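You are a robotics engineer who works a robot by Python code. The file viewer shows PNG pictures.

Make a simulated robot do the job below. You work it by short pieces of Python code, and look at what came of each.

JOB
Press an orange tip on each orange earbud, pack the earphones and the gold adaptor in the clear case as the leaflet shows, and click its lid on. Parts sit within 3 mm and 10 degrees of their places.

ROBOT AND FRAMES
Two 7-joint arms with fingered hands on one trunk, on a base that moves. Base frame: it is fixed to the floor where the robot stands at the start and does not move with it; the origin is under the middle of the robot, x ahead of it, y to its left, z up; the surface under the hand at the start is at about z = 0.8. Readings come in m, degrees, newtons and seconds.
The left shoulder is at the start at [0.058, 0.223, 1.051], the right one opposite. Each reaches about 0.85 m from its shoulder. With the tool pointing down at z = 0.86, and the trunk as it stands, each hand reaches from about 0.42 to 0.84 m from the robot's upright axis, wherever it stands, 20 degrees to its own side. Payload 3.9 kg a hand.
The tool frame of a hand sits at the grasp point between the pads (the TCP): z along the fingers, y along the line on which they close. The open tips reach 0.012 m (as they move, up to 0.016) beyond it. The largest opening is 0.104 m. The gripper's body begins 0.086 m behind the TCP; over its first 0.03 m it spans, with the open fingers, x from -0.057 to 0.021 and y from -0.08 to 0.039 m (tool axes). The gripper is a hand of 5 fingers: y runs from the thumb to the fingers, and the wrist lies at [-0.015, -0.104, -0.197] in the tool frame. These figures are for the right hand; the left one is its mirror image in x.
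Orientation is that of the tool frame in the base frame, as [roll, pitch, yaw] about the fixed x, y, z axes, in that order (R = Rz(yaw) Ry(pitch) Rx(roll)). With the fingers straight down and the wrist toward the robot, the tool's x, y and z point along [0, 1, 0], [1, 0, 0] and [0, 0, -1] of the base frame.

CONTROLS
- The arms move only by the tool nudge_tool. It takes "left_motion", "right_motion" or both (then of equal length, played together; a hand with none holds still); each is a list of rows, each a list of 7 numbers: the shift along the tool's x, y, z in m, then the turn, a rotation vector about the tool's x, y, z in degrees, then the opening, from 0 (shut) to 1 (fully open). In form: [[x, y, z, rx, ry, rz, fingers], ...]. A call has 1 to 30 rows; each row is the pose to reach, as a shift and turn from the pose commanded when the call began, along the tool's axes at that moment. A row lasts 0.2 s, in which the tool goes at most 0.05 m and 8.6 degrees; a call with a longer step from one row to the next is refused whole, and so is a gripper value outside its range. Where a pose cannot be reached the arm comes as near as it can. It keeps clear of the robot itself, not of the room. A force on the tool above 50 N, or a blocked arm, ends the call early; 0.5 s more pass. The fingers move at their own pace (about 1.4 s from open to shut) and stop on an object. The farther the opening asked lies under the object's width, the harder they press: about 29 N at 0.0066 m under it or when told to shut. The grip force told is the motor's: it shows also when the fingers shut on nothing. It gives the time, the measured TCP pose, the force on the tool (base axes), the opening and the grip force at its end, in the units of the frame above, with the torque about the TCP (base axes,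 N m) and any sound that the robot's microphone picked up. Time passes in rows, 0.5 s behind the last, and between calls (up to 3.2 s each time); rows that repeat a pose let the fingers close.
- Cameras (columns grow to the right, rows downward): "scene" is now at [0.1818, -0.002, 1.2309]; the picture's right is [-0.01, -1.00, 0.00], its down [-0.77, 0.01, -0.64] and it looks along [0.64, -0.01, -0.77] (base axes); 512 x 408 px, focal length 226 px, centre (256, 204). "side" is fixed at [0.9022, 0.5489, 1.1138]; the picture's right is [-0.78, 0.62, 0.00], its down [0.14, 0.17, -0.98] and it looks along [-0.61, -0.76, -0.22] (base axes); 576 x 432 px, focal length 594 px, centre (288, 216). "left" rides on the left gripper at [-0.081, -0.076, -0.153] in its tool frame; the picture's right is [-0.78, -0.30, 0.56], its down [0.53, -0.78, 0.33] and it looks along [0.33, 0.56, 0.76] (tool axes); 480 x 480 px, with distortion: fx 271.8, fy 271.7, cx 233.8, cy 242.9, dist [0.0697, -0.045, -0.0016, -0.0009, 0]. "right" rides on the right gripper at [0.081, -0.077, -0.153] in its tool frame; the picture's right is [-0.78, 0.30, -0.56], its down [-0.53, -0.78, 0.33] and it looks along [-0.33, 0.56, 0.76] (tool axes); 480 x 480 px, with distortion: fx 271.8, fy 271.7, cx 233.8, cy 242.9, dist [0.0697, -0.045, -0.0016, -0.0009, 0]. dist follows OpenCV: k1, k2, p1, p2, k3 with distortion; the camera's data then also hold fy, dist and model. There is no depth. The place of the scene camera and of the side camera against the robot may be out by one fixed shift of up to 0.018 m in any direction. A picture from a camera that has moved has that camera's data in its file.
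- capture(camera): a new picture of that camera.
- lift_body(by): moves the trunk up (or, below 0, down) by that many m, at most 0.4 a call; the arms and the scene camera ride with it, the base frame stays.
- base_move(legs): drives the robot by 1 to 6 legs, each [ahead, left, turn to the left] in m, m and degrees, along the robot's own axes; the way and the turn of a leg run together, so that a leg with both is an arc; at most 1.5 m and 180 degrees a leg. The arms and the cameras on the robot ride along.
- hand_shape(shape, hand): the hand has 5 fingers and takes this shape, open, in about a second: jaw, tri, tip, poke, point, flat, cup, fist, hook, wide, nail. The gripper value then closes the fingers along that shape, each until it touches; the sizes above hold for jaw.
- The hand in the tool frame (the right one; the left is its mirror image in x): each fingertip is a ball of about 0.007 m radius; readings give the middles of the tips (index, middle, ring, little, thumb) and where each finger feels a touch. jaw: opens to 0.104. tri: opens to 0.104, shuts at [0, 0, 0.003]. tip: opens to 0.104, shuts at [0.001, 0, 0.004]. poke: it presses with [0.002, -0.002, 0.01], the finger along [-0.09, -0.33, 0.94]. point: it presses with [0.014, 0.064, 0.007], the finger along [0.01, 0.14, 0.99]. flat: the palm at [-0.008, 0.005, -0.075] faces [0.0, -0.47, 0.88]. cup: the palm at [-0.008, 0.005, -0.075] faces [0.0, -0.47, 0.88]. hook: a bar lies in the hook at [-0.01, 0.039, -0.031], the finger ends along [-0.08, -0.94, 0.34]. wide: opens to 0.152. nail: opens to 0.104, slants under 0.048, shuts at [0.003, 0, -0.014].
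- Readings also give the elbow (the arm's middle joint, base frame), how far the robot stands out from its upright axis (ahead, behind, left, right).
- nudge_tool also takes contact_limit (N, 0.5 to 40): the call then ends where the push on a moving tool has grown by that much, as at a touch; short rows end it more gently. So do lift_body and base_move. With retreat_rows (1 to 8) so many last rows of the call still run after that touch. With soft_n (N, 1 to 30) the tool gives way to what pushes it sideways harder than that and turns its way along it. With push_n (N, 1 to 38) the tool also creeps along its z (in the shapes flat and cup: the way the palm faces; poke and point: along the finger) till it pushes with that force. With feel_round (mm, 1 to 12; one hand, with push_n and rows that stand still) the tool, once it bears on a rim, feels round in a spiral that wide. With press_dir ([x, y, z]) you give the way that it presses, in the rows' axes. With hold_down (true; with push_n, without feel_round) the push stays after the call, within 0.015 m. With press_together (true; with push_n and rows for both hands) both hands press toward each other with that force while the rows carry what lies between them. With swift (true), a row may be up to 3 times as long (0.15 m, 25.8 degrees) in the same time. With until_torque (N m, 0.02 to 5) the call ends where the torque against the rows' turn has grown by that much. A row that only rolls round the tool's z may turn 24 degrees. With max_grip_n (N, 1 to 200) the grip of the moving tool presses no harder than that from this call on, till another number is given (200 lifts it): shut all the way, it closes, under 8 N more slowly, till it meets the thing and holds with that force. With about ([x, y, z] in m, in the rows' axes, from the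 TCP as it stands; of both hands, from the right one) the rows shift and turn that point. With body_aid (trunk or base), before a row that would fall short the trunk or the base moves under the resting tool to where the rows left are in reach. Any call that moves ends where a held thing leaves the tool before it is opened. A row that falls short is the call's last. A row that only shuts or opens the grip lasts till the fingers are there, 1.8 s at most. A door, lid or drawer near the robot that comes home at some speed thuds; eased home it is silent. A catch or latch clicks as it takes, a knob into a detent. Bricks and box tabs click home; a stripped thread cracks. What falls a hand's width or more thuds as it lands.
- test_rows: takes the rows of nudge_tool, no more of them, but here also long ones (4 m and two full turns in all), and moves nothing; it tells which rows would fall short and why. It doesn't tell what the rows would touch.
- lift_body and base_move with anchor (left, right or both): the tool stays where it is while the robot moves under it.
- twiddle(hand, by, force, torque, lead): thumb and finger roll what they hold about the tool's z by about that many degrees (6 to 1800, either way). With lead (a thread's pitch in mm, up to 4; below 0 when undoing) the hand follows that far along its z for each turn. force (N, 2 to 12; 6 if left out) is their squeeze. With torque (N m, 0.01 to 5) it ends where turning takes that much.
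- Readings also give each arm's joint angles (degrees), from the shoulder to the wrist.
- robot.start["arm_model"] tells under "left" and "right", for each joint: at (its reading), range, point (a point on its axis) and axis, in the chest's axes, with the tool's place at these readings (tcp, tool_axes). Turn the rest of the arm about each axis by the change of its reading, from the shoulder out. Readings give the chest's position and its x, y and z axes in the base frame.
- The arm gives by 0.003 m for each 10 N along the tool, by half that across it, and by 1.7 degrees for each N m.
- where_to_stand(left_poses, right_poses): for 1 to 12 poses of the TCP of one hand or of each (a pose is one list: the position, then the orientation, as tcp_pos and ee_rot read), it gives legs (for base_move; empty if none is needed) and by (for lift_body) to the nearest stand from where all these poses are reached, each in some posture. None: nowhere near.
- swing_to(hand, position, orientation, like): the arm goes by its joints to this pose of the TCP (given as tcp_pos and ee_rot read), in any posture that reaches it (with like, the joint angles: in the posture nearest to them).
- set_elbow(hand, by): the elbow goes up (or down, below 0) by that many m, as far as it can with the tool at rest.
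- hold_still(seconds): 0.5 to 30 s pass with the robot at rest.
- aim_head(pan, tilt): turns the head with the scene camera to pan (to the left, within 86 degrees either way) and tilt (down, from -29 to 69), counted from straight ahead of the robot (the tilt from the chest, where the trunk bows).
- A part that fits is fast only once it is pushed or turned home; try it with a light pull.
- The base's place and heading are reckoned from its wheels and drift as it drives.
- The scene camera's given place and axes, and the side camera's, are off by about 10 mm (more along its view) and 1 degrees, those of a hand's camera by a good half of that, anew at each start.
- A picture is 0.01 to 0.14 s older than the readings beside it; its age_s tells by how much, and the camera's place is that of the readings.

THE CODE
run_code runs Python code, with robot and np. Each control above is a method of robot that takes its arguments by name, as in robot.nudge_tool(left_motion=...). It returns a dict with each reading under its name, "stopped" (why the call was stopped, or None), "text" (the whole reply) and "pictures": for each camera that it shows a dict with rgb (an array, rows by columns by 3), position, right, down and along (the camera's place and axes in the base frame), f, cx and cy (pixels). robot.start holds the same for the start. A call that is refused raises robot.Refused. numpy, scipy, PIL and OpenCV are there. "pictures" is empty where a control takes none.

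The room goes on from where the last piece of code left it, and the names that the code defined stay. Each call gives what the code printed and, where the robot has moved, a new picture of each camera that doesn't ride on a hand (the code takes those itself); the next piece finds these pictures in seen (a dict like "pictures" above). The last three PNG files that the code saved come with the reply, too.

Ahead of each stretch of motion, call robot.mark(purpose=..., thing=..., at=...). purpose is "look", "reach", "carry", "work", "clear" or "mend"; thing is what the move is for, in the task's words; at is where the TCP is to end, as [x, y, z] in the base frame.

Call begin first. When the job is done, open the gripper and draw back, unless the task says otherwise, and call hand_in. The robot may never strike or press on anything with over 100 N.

Request:
begin()

```text
The code runs in /workdir/runs/start0.
clock: 0.0
left_tcp_pos: [0.5367, 0.1589, 1.0389]
left_ee_rot: [-179.9, -0.1, 90.1]
left_wrist_force: [0.3, -0.4, 0.0]
left_wrist_torque: [0.02, -0.03, -0.01]
left_grip_width: 0.1037
left_grasp_force: 0.0
left_shape: jaw
left_fingertips: [[-0.006, 0.0577, 0.0028], [0.0113, 0.0585, 0.0043], [0.0283, 0.0596, 0.0004], [0.044, 0.0573, -0.0194], [0.0005, -0.0588, 0.0016]]
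left_joint angles: [91.8, 29.9, -42.4, 104.0, 54.7, -115.3, 49.6]
left_elbow: [0.3483, 0.3743, 1.0245]
right_tcp_pos: [0.4438, -0.2908, 1.0753]
right_ee_rot: [-179.9, 0.0, 90.1]
right_wrist_force: [0.0, 0.5, -0.6]
right_wrist_torque: [0.01, 0.01, 0.0]
right_grip_width: 0.1038
right_grasp_force: 0.0
right_shape: jaw
right_fingertips: [[0.0061, 0.0571, 0.0031], [-0.0107, 0.0592, 0.0043], [-0.0282, 0.059, -0.0003], [-0.0421, 0.0571, -0.0194], [-0.0003, -0.0586, 0.0024]]
right_joint angles: [95.0, 56.6, -35.2, 116.3, -102.8, 115.0, -133.8]
right_elbow: [0.2472, -0.4928, 1.0526]
trunk travel left (down, up): [-0.175, 0.216]
robot x, y, heading: [-0.0, 0.0014, -0.2]
stands out: [0.613, 0.423, 0.452, 0.571]
chest position: [0.0218, 0.0, 1.0565]
chest axes: [[0.9857, 0.0001, -0.1685], [0.0, 1.0, 0.0007], [0.1685, -0.0007, 0.9857]]
head pan, tilt: [-0.6, 40.6]
at 0 s; pictures: scene, side
```

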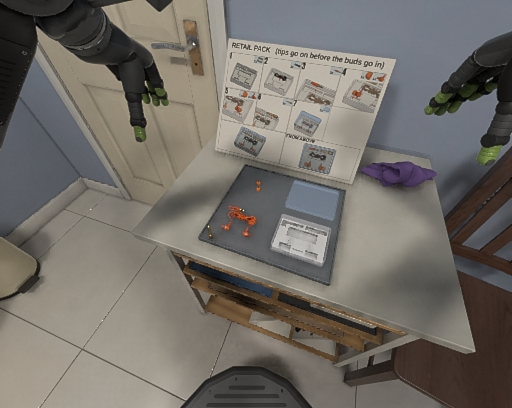

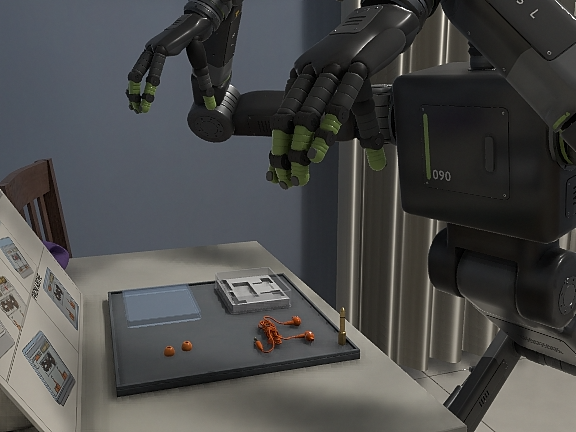

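```python
import cv2, os
from PIL import Image
print(robot.start.keys())
def save(name, rgb, box=None, s=1):
    im = Image.fromarray(np.asarray(rgb).astype(np.uint8))
    if box: im = im.crop(box)
    if s!=1: im = im.resize((int(im.width*s), int(im.height*s)), Image.BICUBIC)
    im.save(name)
P={}
for c in ['scene','side','left','right']:
    r=robot.capture(camera=c)
    P[c]=r['pictures'][c]
    print(c,{k:v for k,v in P[c].items() if k!='rgb'})
save('l.png',P['left']['rgb'],s=2)
save('r.png',P['right']['rgb'],s=2)
save('leaf.png',P['scene']['rgb'],(200,30,410,200),5)
print(robot.start['arm_model'])
```

```text
dict_keys(['stopped', 'text', 'clock', 'left_tcp_pos', 'left_ee_rot', 'left_wrist_force', 'left_wrist_torque', 'left_grip_width', 'left_grasp_force', 'left_shape', 'left_fingertips', 'left_joint angles', 'left_elbow', 'right_tcp_pos', 'right_ee_rot', 'right_wrist_force', 'right_wrist_torque', 'right_grip_width', 'right_grasp_force', 'right_shape', 'right_fingertips', 'right_joint angles', 'right_elbow', 'trunk travel left (down, up)', 'robot x, y, heading', 'stands out', 'chest position', 'chest axes', 'head pan, tilt', 'pictures', 'arm_model'])
scene {'position': array([ 0.1818, -0.002 ,  1.2309]), 'right': array([-0.0108, -0.9999,  0.0011]), 'down': array([-0.7693,  0.0076, -0.6388]), 'along': array([ 0.6387, -0.0078, -0.7694]), 'f': 226.0, 'cx': 256.0, 'cy': 204.0, 'age_s': 0.019}
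side {'position': array([0.9022, 0.5489, 1.1138]), 'right': array([-0.782 ,  0.6233,  0.    ]), 'down': array([ 0.1356,  0.1701, -0.9761]), 'along': array([-0.6083, -0.7633, -0.2175]), 'f': 593.5, 'cx': 288.0, 'cy': 216.0, 'age_s': 0.091}
left {'position': array([0.4605, 0.0762, 1.1922]), 'right': array([-0.2981, -0.7758, -0.5561]), 'down': array([-0.7766,  0.5358, -0.3313]), 'along': array([ 0.5549,  0.3332, -0.7622]), 'f': 271.8, 'cx': 233.8, 'cy': 242.9, 'fy': 271.7, 'dist': array([ 0.0697, -0.045 , -0.0016, -0.0009,  0.    ]), 'model': 'radial', 'age_s': 0.025}
right {'position': array([ 0.3666, -0.2083,  1.2282]), 'right': array([ 0.2971, -0.7758,  0.5567]), 'down': array([-0.7776, -0.5349, -0.3304]), 'along': array([ 0.554 , -0.3347, -0.7622]), 'f': 271.8, 'cx': 233.8, 'cy': 242.9, 'fy': 271.7, 'dist': array([ 0.0697, -0.045 , -0.0016, -0.0009,  0.    ]), 'model': 'radial', 'age_s': 0.019}
{'left': {'at': [91.84, 29.91, -42.36, 104.03, 54.71, -115.3, 49.56], 'range': [[-66.0, 170.0], [-23.0, 147.0], [-147.0, 147.0], [2.0, 144.0], [-164.0, 164.0], [-115.0, 115.0], [-172.0, 172.0]], 'point': [[0.0378, 0.1543, 0.0003], [0.0378, 0.2238, 0.0002], [0.123, 0.2728, 0.0031], [0.3278, 0.3755, 0.0248], [0.355, 0.3158, 0.0987], [0.3738, 0.1746, 0.247], [0.4138, 0.1745, 0.2093]], 'axis': [[-0.0001, -1.0, 0.0007], [-0.0341, 0.0007, 0.9994], [-0.8663, -0.4986, -0.0292], [0.3912, -0.641, -0.6604], [-0.0913, 0.687, -0.7209], [-0.5216, -0.6497, -0.5531], [-0.7279, 0.0006, 0.6857]], 'slides': [False, False, False, False, False, False, False], 'tcp': [0.51, 0.1594, 0.0702], 'tool_axes': [[-0.0004, 1.0, -0.0014], [0.9857, 0.0007, 0.1686], [0.1686, -0.0013, -0.9857]]}, 'right': {'at': [94.98, 56.56, -35.19, 116.26, -102.75, 115.04, -133.82], 'range': [[-66.0, 170.0], [-23.0, 147.0], [-147.0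, 147.0], [2.0, 144.0], [-164.0, 164.0], [-115.0, 115.0], [-172.0, 172.0]], 'point': [[0.0378, -0.1528, 0.0005], [0.0378, -0.2223, 0.0005], [0.0917, -0.3043, 0.0054], [0.2257, -0.4893, 0.0339], [0.2509, -0.4381, 0.1146], [0.2759, -0.3036, 0.268], [0.3159, -0.3036, 0.2303]], 'axis': [[-0.0001, -1.0, 0.0007], [0.0889, -0.0007, -0.996], [0.5488, -0.8345, 0.0496], [-0.7306, -0.4499, 0.5137], [0.1216, 0.6545, 0.7462], [-0.4941, 0.6919, -0.5264], [0.7285, -0.001, -0.6851]], 'slides': [False, False, False, False, False, False, False], 'tcp': [0.4122, -0.2888, 0.0913], 'tool_axes': [[0.0003, 1.0, -0.0012], [0.9855, -0.0001, 0.1695], [0.1695, -0.0012, -0.9855]]}}
at 0 s; pictures: l.png, r.png, leaf.png
```

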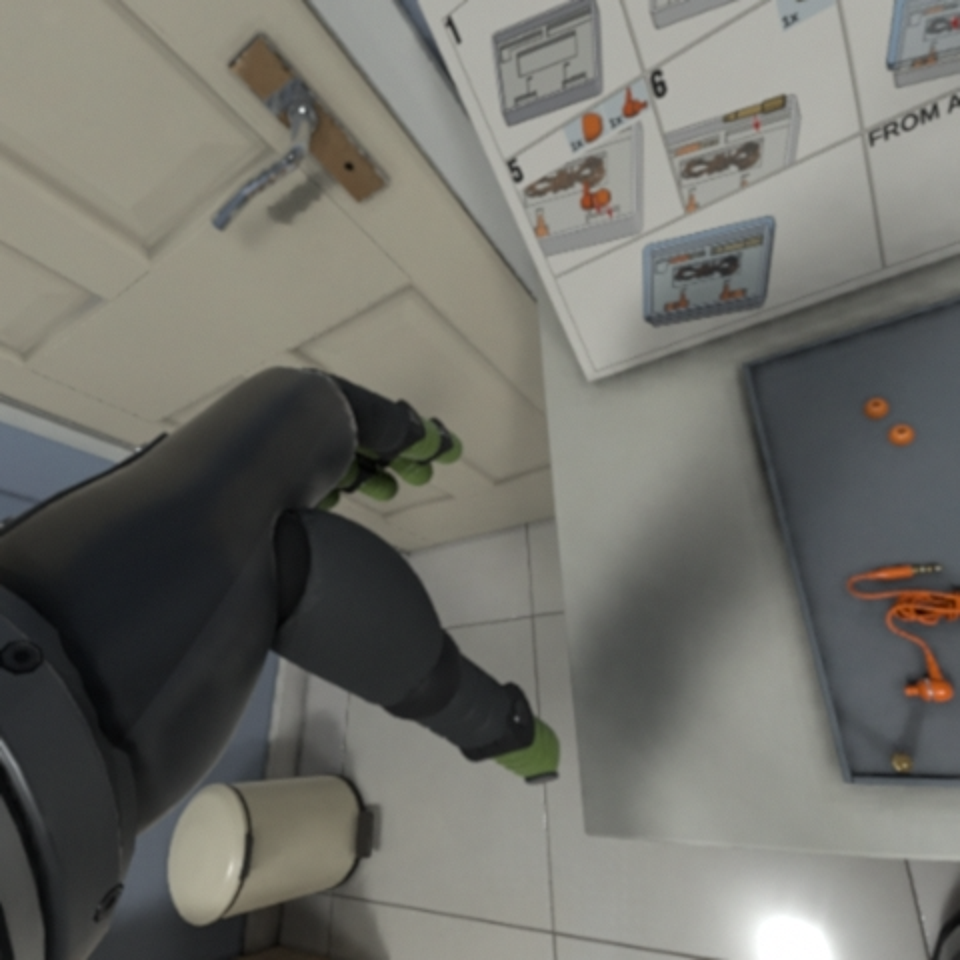

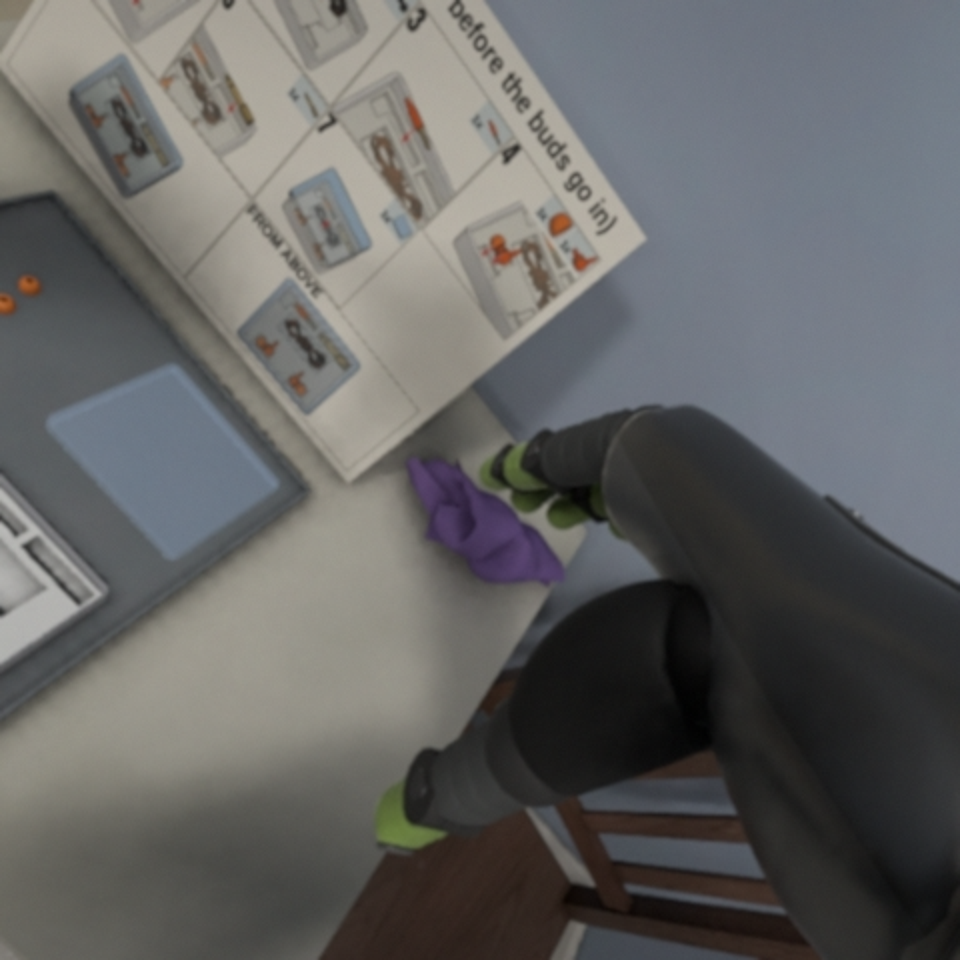

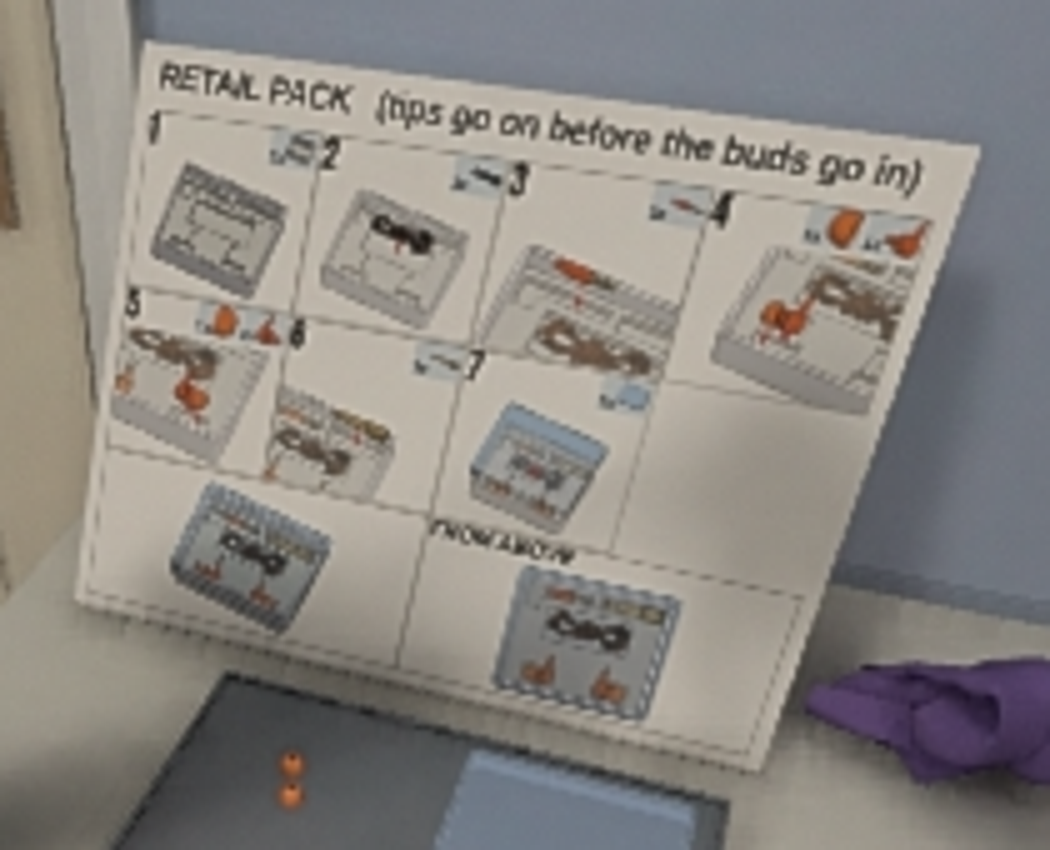

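```python
save('a.png',P['scene']['rgb'],(190,155,360,295),6)
save('b.png',P['side']['rgb'],(90,250,380,410),4)
save('c.png',P['left']['rgb'],(360,170,480,410),5)
```

```text
at 0 s; pictures: a.png, b.png, c.png
```

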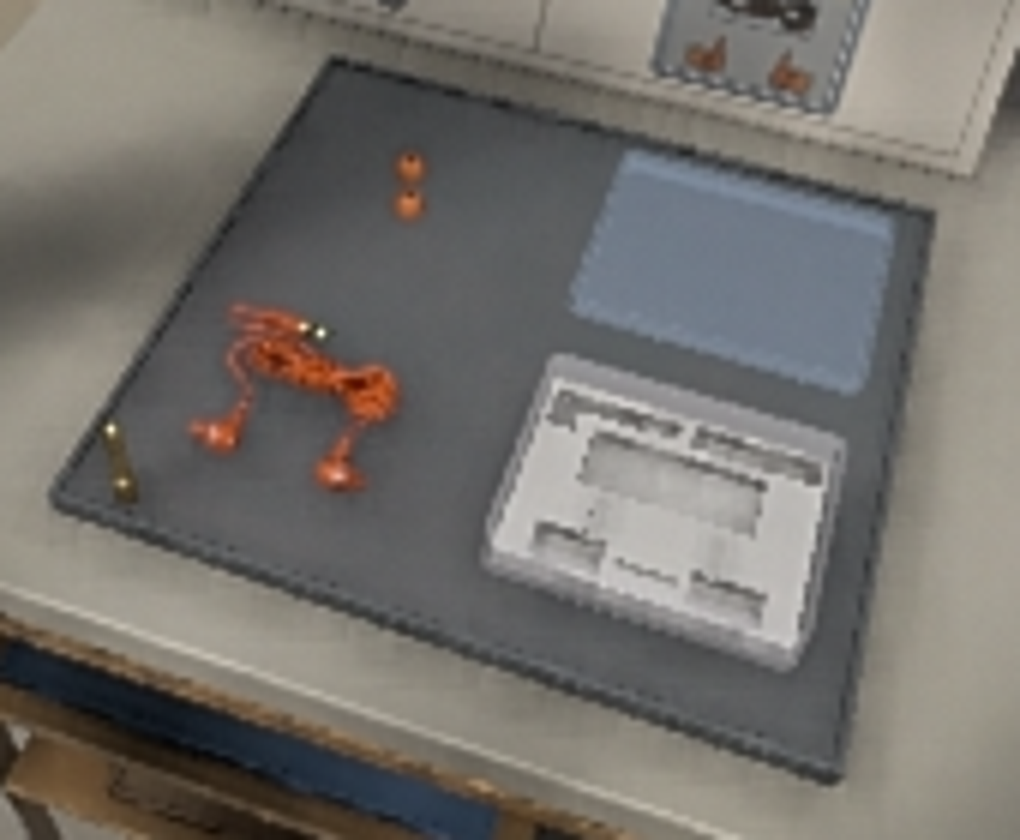

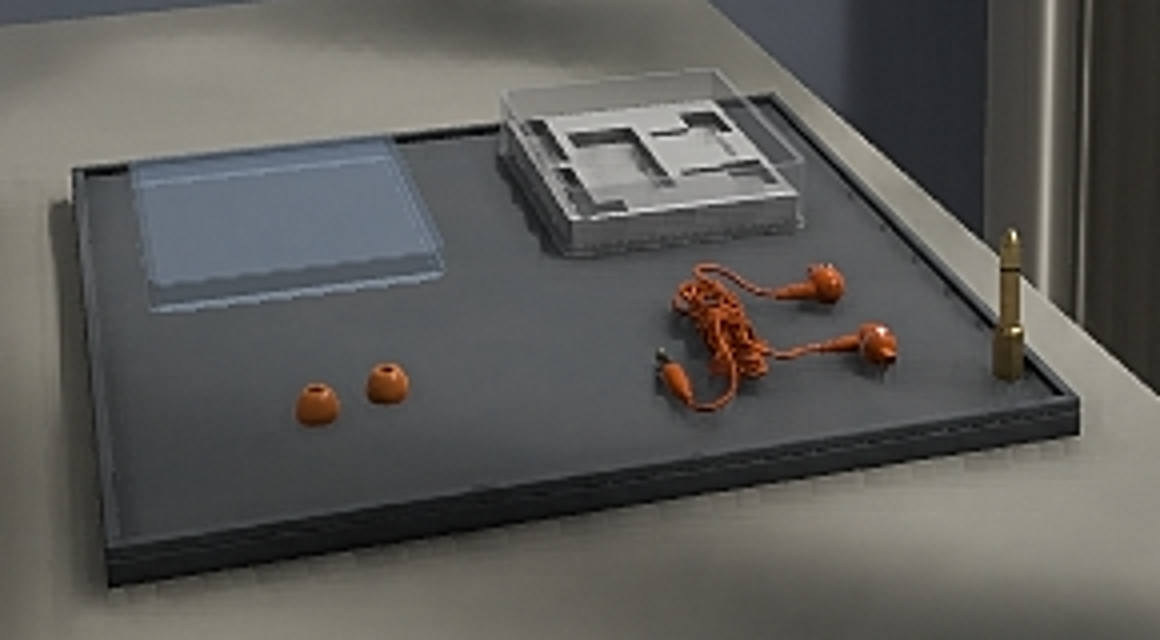

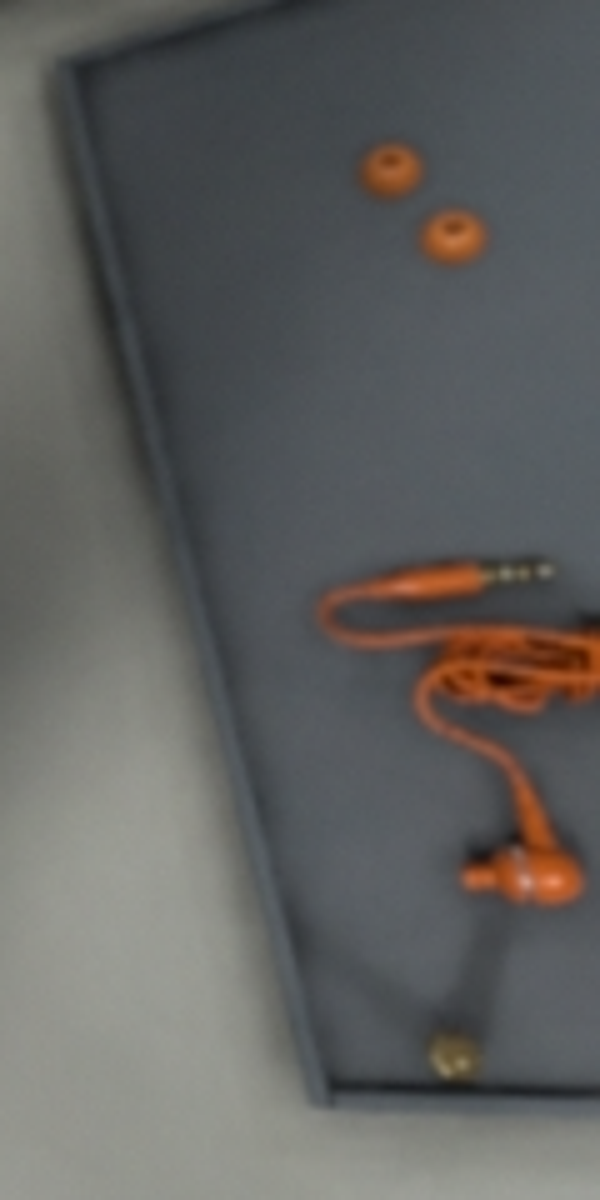

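```python
from scipy.spatial.transform import Rotation as Rot
from scipy.optimize import least_squares
np.set_printoptions(precision=4, suppress=True, linewidth=160)
def camR(p): 
    M=np.array([p['right'],p['down'],p['along']]).T
    U,_,V=np.linalg.svd(M); return U@V
def Kd(p):
    K=np.array([[p['f'],0,p['cx']],[0,p.get('fy',p['f']),p['cy']],[0,0,1.]])
    d=np.array(p.get('dist',np.zeros(5)),float)
    return K,d
def proj(p,X):
    X=np.atleast_2d(np.array(X,float)); R=camR(p); K,d=Kd(p)
    Y=(X-p['position'])@R
    x=Y[:,0]/Y[:,2]; y=Y[:,1]/Y[:,2]; r2=x*x+y*y
    k=1+d[0]*r2+d[1]*r2*r2+d[4]*r2**3
    xd=x*k+2*d[2]*x*y+d[3]*(r2+2*x*x); yd=y*k+d[2]*(r2+2*y*y)+2*d[3]*x*y
    return np.stack([K[0,0]*xd+K[0,2],K[1,1]*yd+K[1,2]],1)
def ray(p,uv):
    K,d=Kd(p)
    u=cv2.undistortPointsIter(np.array(uv,float).reshape(-1,1,2),K,d,None,None,(3,50,1e-10)).reshape(-1,2)
    v=np.c_[u,np.ones(len(u))]@camR(p).T
    return v/np.linalg.norm(v,axis=1,keepdims=True)
def onz(p,uv,z):
    v=ray(p,uv); t=(z-p['position'][2])/v[:,2]
    return np.squeeze(p['position']+v*t[:,None])
def tri(obs):
    A=np.zeros((3,3));b=np.zeros(3)
    for p,uv in obs:
        v=ray(p,uv)[0]; M=np.eye(3)-np.outer(v,v); A+=M; b+=M@p['position']
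    X=np.linalg.solve(A,b)
    return X,[np.round(proj(p,X)[0]-uv,1) for p,uv in obs]
def cr(u,v,box,s): return (box[0]+u/s-0.5, box[1]+v/s-0.5)
A=lambda u,v: cr(u,v,(190,155),6)
B=lambda u,v: cr(u,v,(90,250),4)
C=lambda u,v: cr(u,v,(360,170),5)
Rr=lambda u,v: cr(u,v,(0,0),2)
S,D,L,Rc=P['scene'],P['side'],P['left'],P['right']
pts={'tipfar':[(S,A(410,166)),(D,B(317,405)),(L,C(391,170)),(Rc,Rr(29,285))],
'tipnear':[(S,A(409,204)),(D,B(387,384)),(L,C(454,237))],
'trayFL':[(S,A(332,59)),(D,B(107,549)),(L,C(60,62)),(Rc,Rr(53,192))],
'trayNL':[(S,A(49,492)),(D,B(1080,397)),(L,C(311,1104))],
'trayFR':[(S,A(936,211)),(D,B(72,169)),(Rc,Rr(311,490))],
'trayNR':[(S,A(841,778)),(D,B(775,93))],
'budL':[(S,A(225,436)),(D,B(876,342)),(L,C(552,877))],
'budR':[(S,A(333,473)),(D,B(825,284))],
'adtop':[(S,A(109,427)),(D,B(1012,229)),(L,C(455,1062))]}
for k,o in pts.items(): print(k,*tri(o))
def rect(p,quad,W,H):
    K,d=Kd(p)
    u=cv2.undistortPoints(np.array(quad,float).reshape(-1,1,2),K,d).reshape(-1,2)
    Hm=cv2.getPerspectiveTransform(np.float32([[0,0],[W,0],[W,H],[0,H]]),np.float32(u))
    g=np.stack(np.meshgrid(np.arange(W),np.arange(H)),-1).reshape(-1,2)
    q=np.c_[g,np.ones(len(g))]@Hm.T; q=q/q[:,2:]
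    uv=proj(p,q@camR(p).T+p['position']).reshape(H,W,2).astype(np.float32)
    return cv2.remap(p['rgb'],uv[...,0],uv[...,1],cv2.INTER_CUBIC)
save('a.png',P['right']['rgb'],(20,0,330,230),4)
save('b.png',P['left']['rgb'],(220,0,480,190),4)
save('c.png',P['side']['rgb'],(0,190,110,432),5)
```

```text
tipfar [ 0.609  -0.0241  0.8103] [array([ 4.6, -1. ]), array([7.9, 3.7]), array([-2.9,  4.3]), array([ 2.5, -5.9])]
tipnear [ 0.5894 -0.0218  0.813 ] [array([ 4.1, -2.7]), array([6.4, 2.9]), array([-5.8,  2.8])]
trayFL [0.6876 0.0133 0.8071] [array([ 3.8, -1.5]), array([9.2, 4.7]), array([-2.5,  3.7]), array([ 2.6, -3.9])]
trayNL [0.4418 0.1094 0.8165] [array([ 4.8, -1.9]), array([3.6, 0.8]), array([-5. ,  4.2])]
trayFR [ 0.5873 -0.2547  0.8059] [array([ 5.8, -2. ]), array([7.2, 6.7]), array([-0.6, -6. ])]
trayNR [ 0.3417 -0.1494  0.8167] [array([ 4.1, -5. ]), array([6.7, 3.5])]
budL [0.4644 0.0477 0.8182] [array([ 4.9, -2. ]), array([4.4, 0.7]), array([-6.8,  3.4])]
budR [0.4507 0.0119 0.8186] [array([ 3. , -3.1]), array([6.8, 3. ])]
adtop [0.4421 0.0814 0.8584] [array([ 5.1, -2.5]), array([4.1, 1.3]), array([-5.2,  5. ])]
at 0 s; pictures: a.png, b.png, c.png
```

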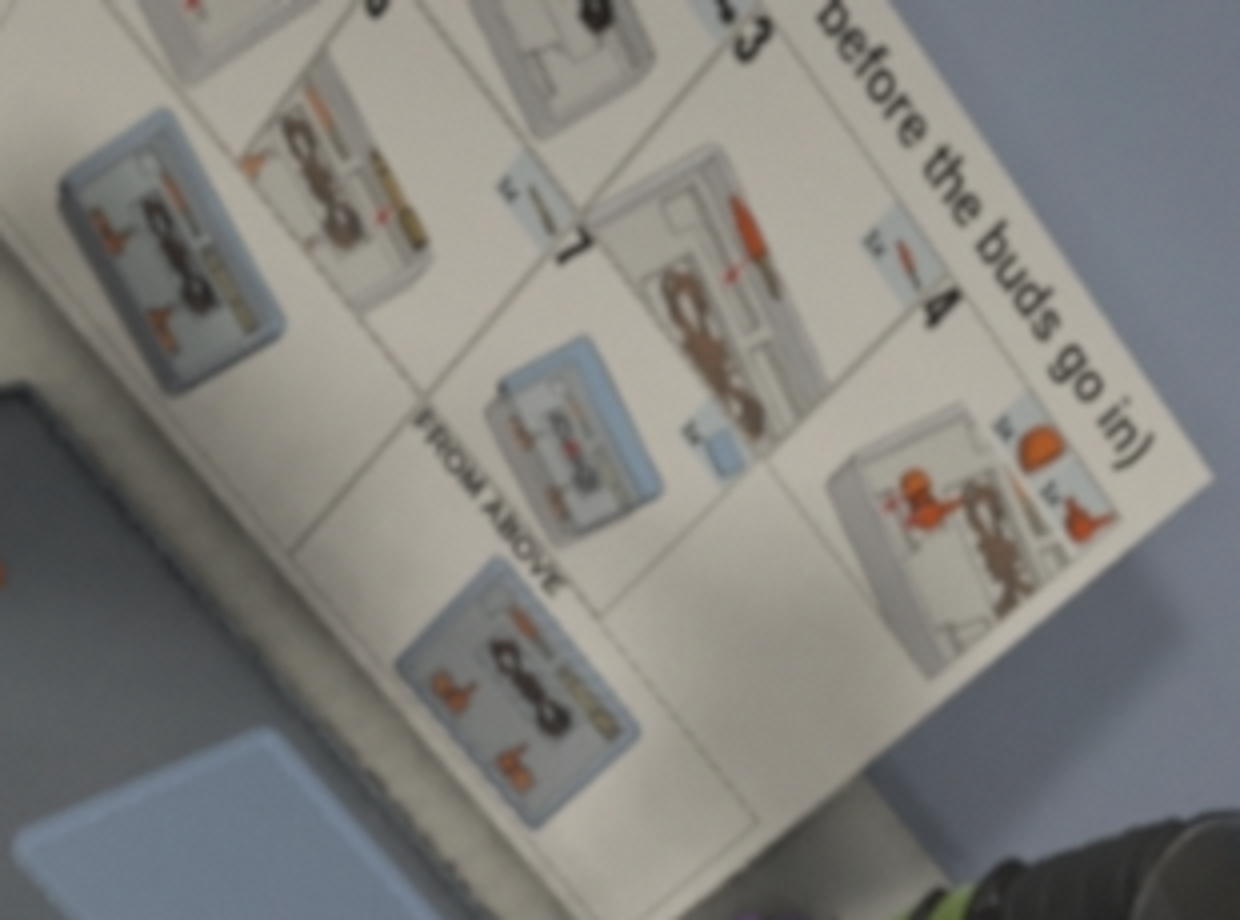

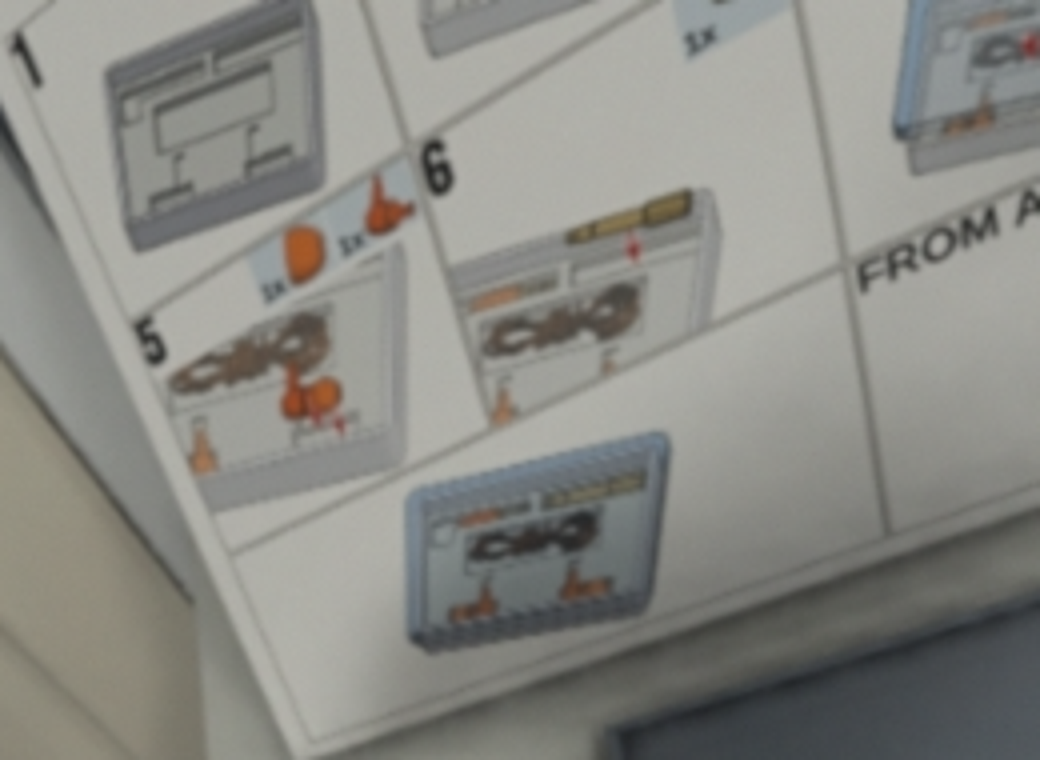

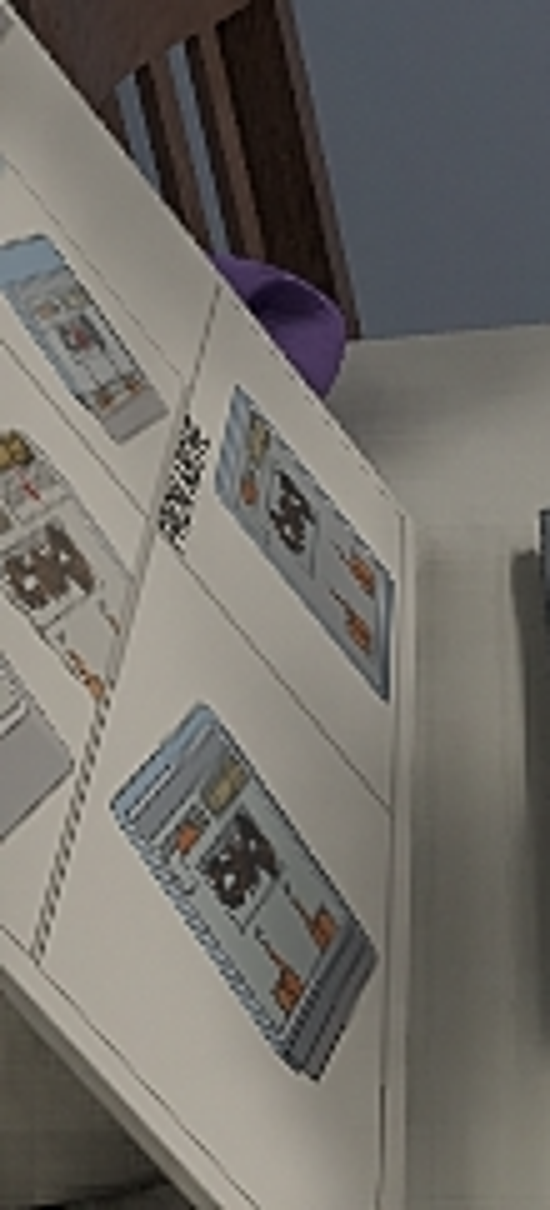

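```python
st=robot.start
def Rtool(r,h): return Rot.from_euler('xyz',r[h+'_ee_rot'],degrees=True).as_matrix()
def tipsW(r,h): return np.array(r[h+'_tcp_pos'])+np.array(r[h+'_fingertips'])@Rtool(r,h).T
def draw(p,Xs,box,s,name=None,rad=0.007):
    im=np.array(Image.fromarray(p['rgb']).crop(box).resize((int((box[2]-box[0])*s),int((box[3]-box[1])*s)),Image.BICUBIC))
    for X in np.atleast_2d(Xs):
        uv=proj(p,X)[0]; z=(X-p['position'])@p['along']
        if z<=0: continue
        c=((uv+0.5-np.array(box[:2]))*s)
        cv2.circle(im,(int(c[0]),int(c[1])),max(1,int(rad*p['f']/z*s)),(255,0,255),1,cv2.LINE_AA)
    if name: Image.fromarray(im).save(name)
    return im
T=np.r_[tipsW(st,'left'),tipsW(st,'right')]
a=draw(S,T,(110,60,190,150),6); b=draw(S,T,(415,80,512,170),6)
Image.fromarray(np.hstack([a,b])).save('a.png')
draw(D,T,(110,70,400,200),4,'b.png')
a=draw(L,T,(140,180,300,410),4); b=draw(Rc,T,(170,205,330,435),4)
Image.fromarray(np.hstack([a,b])).save('c.png')
print(st['text'])
```

```text
clock: 0.0
left_tcp_pos: [0.5367, 0.1589, 1.0389]
left_ee_rot: [-179.9, -0.1, 90.1]
left_wrist_force: [0.3, -0.4, 0.0]
left_wrist_torque: [0.02, -0.03, -0.01]
left_grip_width: 0.1037
left_grasp_force: 0.0
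left_shape: jaw
left_fingertips: [[-0.006, 0.0577, 0.0028], [0.0113, 0.0585, 0.0043], [0.0283, 0.0596, 0.0004], [0.044, 0.0573, -0.0194], [0.0005, -0.0588, 0.0016]]
left_joint angles: [91.8, 29.9, -42.4, 104.0, 54.7, -115.3, 49.6]
left_elbow: [0.3483, 0.3743, 1.0245]
right_tcp_pos: [0.4438, -0.2908, 1.0753]
right_ee_rot: [-179.9, 0.0, 90.1]
right_wrist_force: [0.0, 0.5, -0.6]
right_wrist_torque: [0.01, 0.01, 0.0]
right_grip_width: 0.1038
right_grasp_force: 0.0
right_shape: jaw
right_fingertips: [[0.0061, 0.0571, 0.0031], [-0.0107, 0.0592, 0.0043], [-0.0282, 0.059, -0.0003], [-0.0421, 0.0571, -0.0194], [-0.0003, -0.0586, 0.0024]]
right_joint angles: [95.0, 56.6, -35.2, 116.3, -102.8, 115.0, -133.8]
right_elbow: [0.2472, -0.4928, 1.0526]
trunk travel left (down, up): [-0.175, 0.216]
robot x, y, heading: [-0.0, 0.0014, -0.2]
stands out: [0.613, 0.423, 0.452, 0.571]
chest position: [0.0218, 0.0, 1.0565]
chest axes: [[0.9857, 0.0001, -0.1685], [0.0, 1.0, 0.0007], [0.1685, -0.0007, 0.9857]]
head pan, tilt: [-0.6, 40.6]
at 0 s; pictures: a.png, b.png, c.png
```

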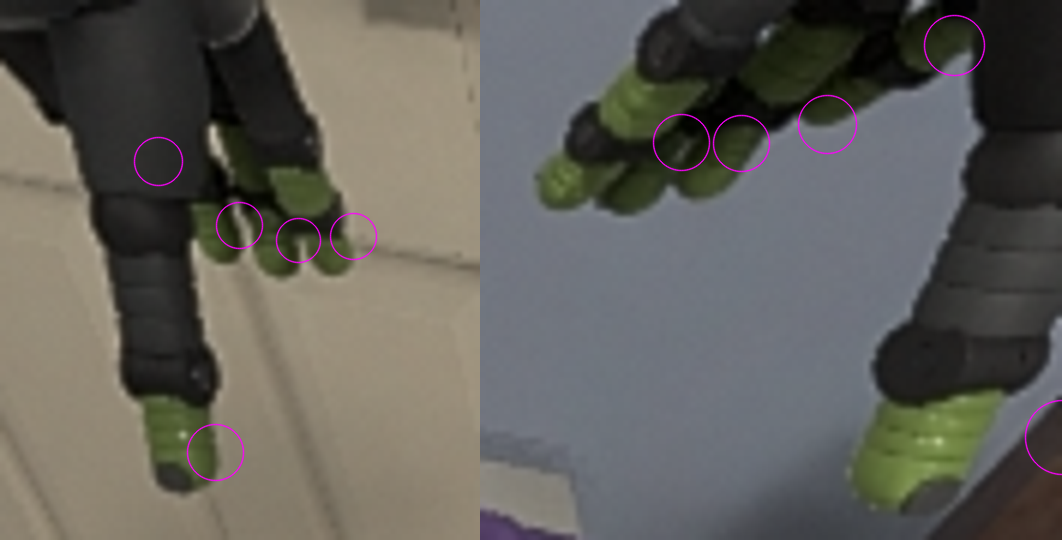

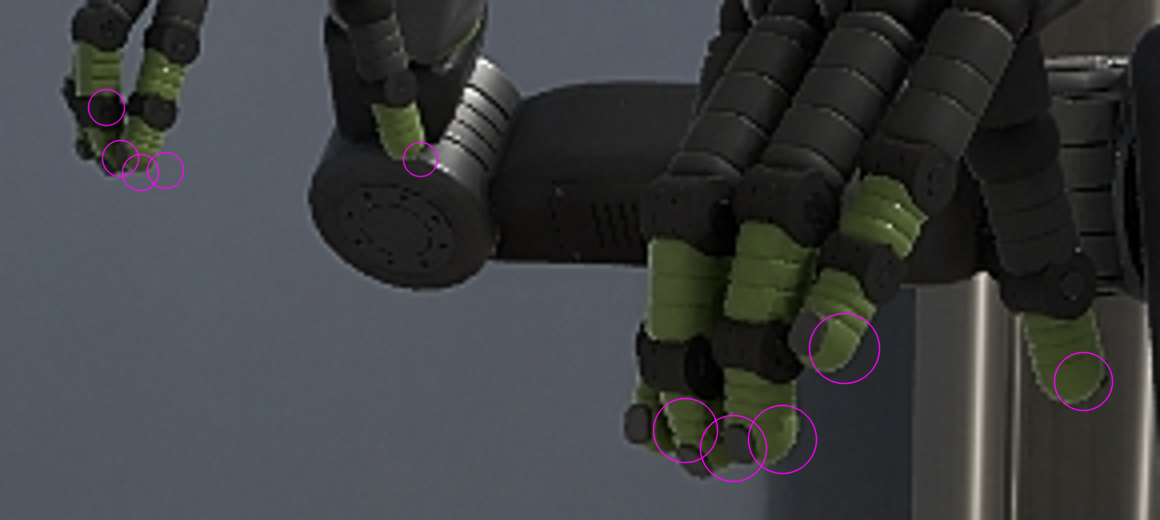

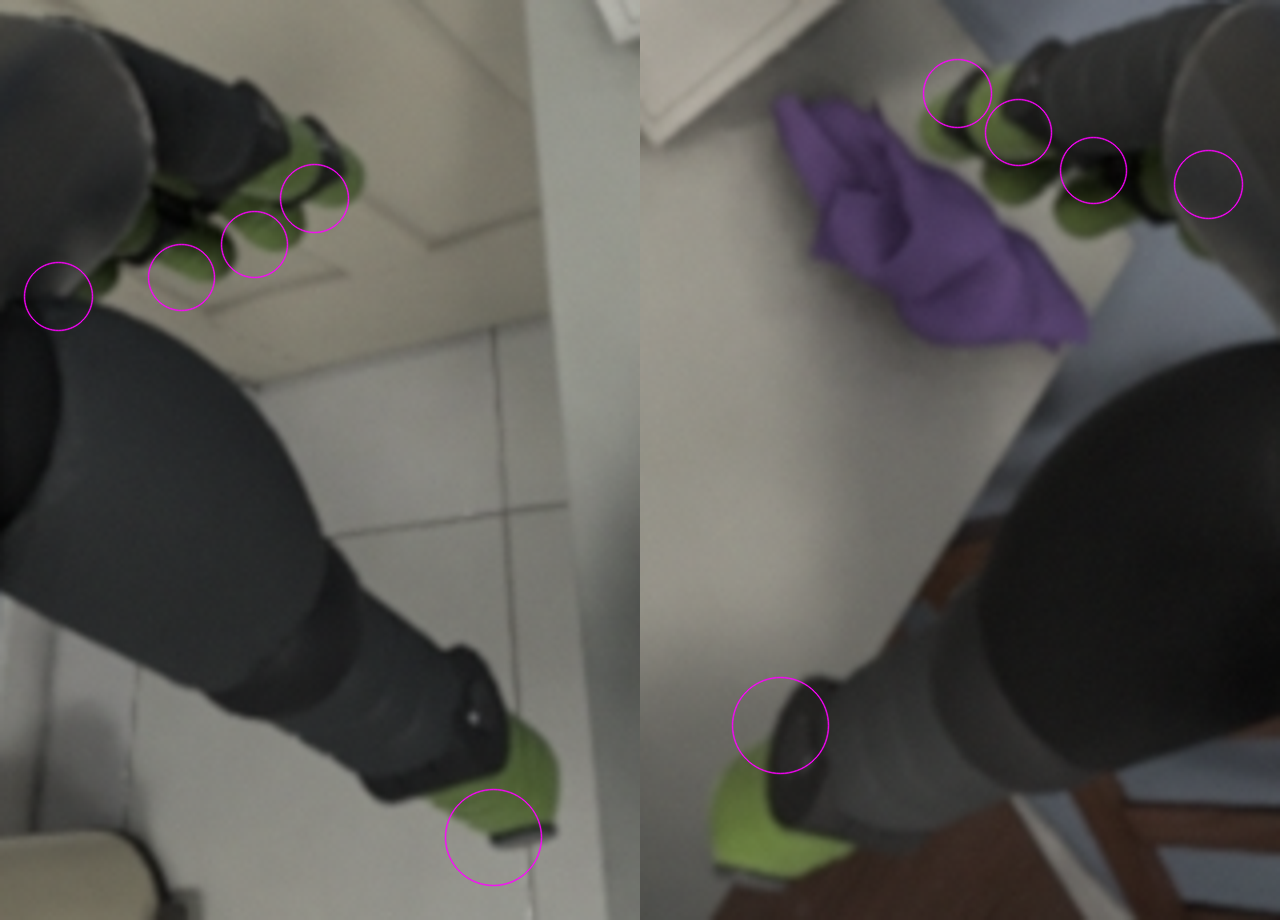

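```python
import copy
OFF={c:np.zeros(6) for c in ['scene','side','left','right']}
def fix(p,c,o=None):
    o=OFF[c] if o is None else o
    R=camR(p); q=dict(p)
    R2=R@Rot.from_rotvec(o[3:]).as_matrix()
    q['position']=np.array(p['position'])+R@o[:3]
    q['right'],q['down'],q['along']=R2.T
    return q
PIC={'s0':('scene',S),'d0':('side',D),'l0':('left',L),'r0':('right',Rc)}
OBS=[]   # (pic, point name or known xyz, uv, sigma)
nm={id(S):'s0',id(D):'d0',id(L):'l0',id(Rc):'r0'}
for k,o in pts.items():
    for p,uv in o: OBS.append((nm[id(p)],k,uv,0.5))
TL,TR=tipsW(st,'left'),tipsW(st,'right')
for i,uv in [(4,(182,462)),(0,(330,252)),(1,(277,254)),(2,(218,241))]: OBS.append(('s0',TL[i],cr(*uv,(110,60),6),1.2))
for i,uv in [(0,(564,182)),(1,(628,186)),(2,(703,170)),(4,(895,475))]: OBS.append(('s0',TR[i],cr(uv[0]-480,uv[1],(415,80),6),1.5))
for X,uv in [(TL[4],(1070,372)),(TL[3],(828,342)),(TL[2],(765,434)),(TR[4],(404,141))]: OBS.append(('d0',X,cr(*uv,(110,70),4),1.2))
for i,uv in [(4,(511,785)),(0,(333,178)),(1,(270,220)),(2,(202,250))]: OBS.append(('l0',TL[i],cr(*uv,(140,180),4),1.2))
for i,uv in [(4,(758,825)),(0,(952,127)),(1,(1017,172)),(2,(1088,206))]: OBS.append(('r0',TR[i],cr(uv[0]-640,uv[1],(170,205),4),1.2))
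E=lambda u,v: cr(u,v,(200,30),5)
for k,o in {'leafBL':[('s0',E(76,599)),('l0',Rr(589,380)),('r0',Rr(-1,70))],'leafBR':[('s0',E(763,770)),('r0',Rr(349,483))],'leafTR':[('s0',E(981,148)),('r0',Rr(647,239))],
  'tabNL':[('s0',(133,235)),('l0',Rr(586,833))],
  'leafX':[('s0',E(431,515)),('l0',cr(843,268,(220,0),4)),('r0',cr(426,399,(20,0),4))],
  'leafY':[('s0',E(398,665)),('l0',cr(889,535,(220,0),4)),('r0',cr(292,553,(20,0),4)),('d0',cr(391,808,(0,190),5))],
  }.items():
    for pn,uv in o:
        if k=='leafBL' and pn=='r0': continue
        OBS.append((pn,k,uv,0.7))
CONS=[lambda Q:[(Q[a][2]-Q['trayFL'][2])/0.0003 for a in ['trayNL','trayFR','trayNR']],
      lambda Q:[(Q['tipfar'][2]-Q['tipnear'][2])/0.0003]]
PT={}
def BA(verbose=True):
    global PT
    cams=list(OFF)
    names=sorted({o[1] for o in OBS if isinstance(o[1],str)})
    x0=[OFF[c] for c in cams]
    for n in names:
        x0.append(PT[n] if n in PT else tri([(fix(PIC[o[0]][1],PIC[o[0]][0]),o[2]) for o in OBS if isinstance(o[1],str) and o[1]==n])[0])
    x0=np.concatenate(x0)
    bypic={}
    for o in OBS: bypic.setdefault(o[0],[]).append(o)
    def f(x,det=False):
        off={c:x[6*i:6*i+6] for i,c in enumerate(cams)}
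        Q={n:x[24+3*i:27+3*i] for i,n in enumerate(names)}
        res=[];dd=[]
        for pn,os_ in bypic.items():
            c,p=PIC[pn]; q=fix(p,c,off[c])
            e=proj(q,[Q[o[1]] if isinstance(o[1],str) else o[1] for o in os_])-np.array([o[2] for o in os_])
            res.append((e/np.array([o[3] for o in os_])[:,None]).ravel())
            if det: dd+= [(pn,o[1] if isinstance(o[1],str) else 'known',np.round(ee,1)) for o,ee in zip(os_,e)]
        for c in cams:
            s=(0.012,0.016) if c in('scene','side') else (0.005,0.009)
            res.append(off[c][:3]/s[0]);res.append(off[c][3:]/s[1])
        for g in CONS: res.append(np.array(g(Q)))
        return (off,Q,dd) if det else np.concatenate(res)
    r=least_squares(f,x0,loss='soft_l1',f_scale=2,x_scale=0.001)
    off,Q,dd=f(r.x,True); OFF.update(off); PT=Q
    cov=np.linalg.inv(r.jac.T@r.jac); sd=np.sqrt(np.diag(cov))
    if verbose:
        for i,c in enumerate(cams): print(c,OFF[c][:3]*1000,np.degrees(OFF[c][3:]),'sd',np.round(sd[6*i:6*i+3]*1000,1))
        for i,n in enumerate(names): print(n,Q[n],np.round(sd[24+3*i:27+3*i]*1000,1))
        print([d for d in dd if np.abs(d[2]).max()>1.2])
BA()
def G(pn): return fix(PIC[pn][1],PIC[pn][0])
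print(np.linalg.norm(PT['trayFL']-PT['trayNL']),np.linalg.norm(PT['trayFR']-PT['trayNR']),np.linalg.norm(PT['trayFL']-PT['trayFR']),np.linalg.norm(PT['trayNL']-PT['trayNR']))
for a,b in [('trayFL','trayNL'),('trayFR','trayNR'),('trayFL','trayFR'),('trayNL','trayNR')]:
    d=PT[a]-PT[b]; print(np.degrees(np.arctan2(d[1],d[0])))
```

```text
scene [ 20.2393   3.7523 -13.4716] [ 0.706  -0.2355 -0.9299] sd [3.1 2.  1.1]
side [ 1.6887 -4.605  10.1283] [-0.6557  0.2558  0.1925] sd [1.7 1.4 3.5]
left [-4.4361  5.4828 -5.9698] [ 0.1891  0.2666 -0.6015] sd [1.1 1.3 1.2]
right [ 1.7257 -6.2052  9.3463] [0.3858 0.0776 0.1478] sd [1.  1.4 1.2]
adtop [0.4386 0.0761 0.855 ] [0.9 0.9 1.3]
budL [0.4603 0.0405 0.8138] [1.  1.  1.5]
budR [ 0.4458 -0.0004  0.8146] [1.2 1.2 1.5]
leafBL [0.7585 0.1054 0.8104] [6.6 1.7 7.1]
leafBR [ 0.6127 -0.2844  0.8097] [4.  2.1 5.5]
leafTR [ 0.7514 -0.3375  1.0641] [8.8 3.7 3.6]
leafX [ 0.7354 -0.1057  0.8846] [2.1 1.2 1.9]
leafY [ 0.6917 -0.0906  0.8139] [1.7 1.2 1.7]
tabNL [0.4571 0.2655 0.7858] [1.8 2.4 4. ]
tipfar [ 0.6096 -0.0296  0.8124] [1.3 0.9 1.5]
tipnear [ 0.5873 -0.029   0.8124] [1.2 0.9 1.5]
trayFL [0.688  0.0085 0.8114] [1.6 1.  1.5]
trayFR [ 0.5873 -0.2597  0.8115] [1.6 1.3 1.6]
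trayNL [0.438  0.104  0.8116] [1.1 1.  1.5]
trayNR [ 0.3346 -0.1662  0.8114] [1.3 1.4 1.5]
[]
0.2676187860419033 0.26952647697996895 0.2864460964446998 0.28928394331116114
-20.90826579341183
-20.304011414925014
69.42279216100489
69.04466199224117
at 0 s; pictures: none, as the robot has not moved
```

```python
TH=np.radians(-20.7)
eu=np.array([np.sin(TH),-np.cos(TH),0]); ev=np.array([np.cos(TH),np.sin(TH),0]); ez=np.array([0,0,1.])
O=np.array([0.512,-0.078,0])
def W(u,v,z): return O+u*eu+v*ev+z*ez
def UV(X): X=np.array(X)-O; return np.array([X@eu,X@ev,X[...,2]]).T
def ortho(p,u0,u1,v0,v1,z,res=0.0002,grid=0.01):
    us=np.arange(u0,u1,res); vs=np.arange(v1,v0,-res)
    U,V=np.meshgrid(us,vs)
    X=O+U[...,None]*eu+V[...,None]*ev+z*ez
    uv=proj(p,X.reshape(-1,3)).reshape(len(vs),len(us),2).astype(np.float32)
    im=cv2.remap(p['rgb'],uv[...,0],uv[...,1],cv2.INTER_CUBIC)
    if grid:
        ov=im.copy()
        for u in np.arange(np.ceil(u0/grid-1e-6)*grid,u1,grid):
            x=int(round((u-u0)/res)); cv2.line(ov,(x,0),(x,im.shape[0]),(0,255,255),1); cv2.putText(im,'%d'%round(u*1000),(x+2,12),0,0.4,(255,255,0),1)
        for v in np.arange(np.ceil(v0/grid-1e-6)*grid,v1,grid):
            y=int(round((v1-v)/res)); cv2.line(ov,(0,y),(im.shape[1],y),(0,255,255),1); cv2.putText(im,'%d'%round(v*1000),(2,y-2),0,0.4,(255,255,0),1)
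        m=(ov!=im).any(-1)&(ov==np.array([0,255,255])).all(-1); im[m]=(0.78*im[m]+0.22*ov[m]).astype(np.uint8)
    return im
def sv(n,*ims): 
    h=max(i.shape[0] for i in ims)
    Image.fromarray(np.hstack([np.pad(i,((0,h-i.shape[0]),(0,4),(0,0))) for i in ims])).save(n)
sv('a.png',ortho(G('s0'),-0.15,0.15,-0.14,0.14,0.812,0.0003,0.02))
sv('b.png',ortho(G('l0'),-0.145,-0.06,-0.135,-0.01,0.813,0.00015),ortho(G('d0'),-0.13,-0.02,-0.135,-0.01,0.813,0.00015))
sv('c.png',ortho(G('s0'),0.0,0.14,-0.12,0.01,0.82,0.0002),ortho(G('d0'),0.0,0.14,-0.12,0.01,0.82,0.0002))
for k in PT: print(k,UV(PT[k]))
```

```text
adtop [-0.1182 -0.1231  0.855 ]
budL [-0.0926 -0.0902  0.8138]
budR [-0.0492 -0.0893  0.8146]
leafBL [-0.2587  0.1658  0.8104]
leafBR [0.1575 0.1672 0.8097]
leafTR [0.1582 0.3156 1.0641]
leafX [-0.053   0.2188  0.8846]
leafY [-0.0517  0.1726  0.8139]
tabNL [-0.3019 -0.1727  0.7858]
tipfar [-0.0798  0.0742  0.8124]
tipnear [-0.0725  0.0531  0.8124]
trayFL [-0.1431  0.1341  0.8114]
trayFR [0.1433 0.1347 0.8115]
trayNL [-0.1441 -0.1335  0.8116]
trayNR [ 0.1452 -0.1348  0.8114]
at 0 s; pictures: a.png, b.png, c.png
```

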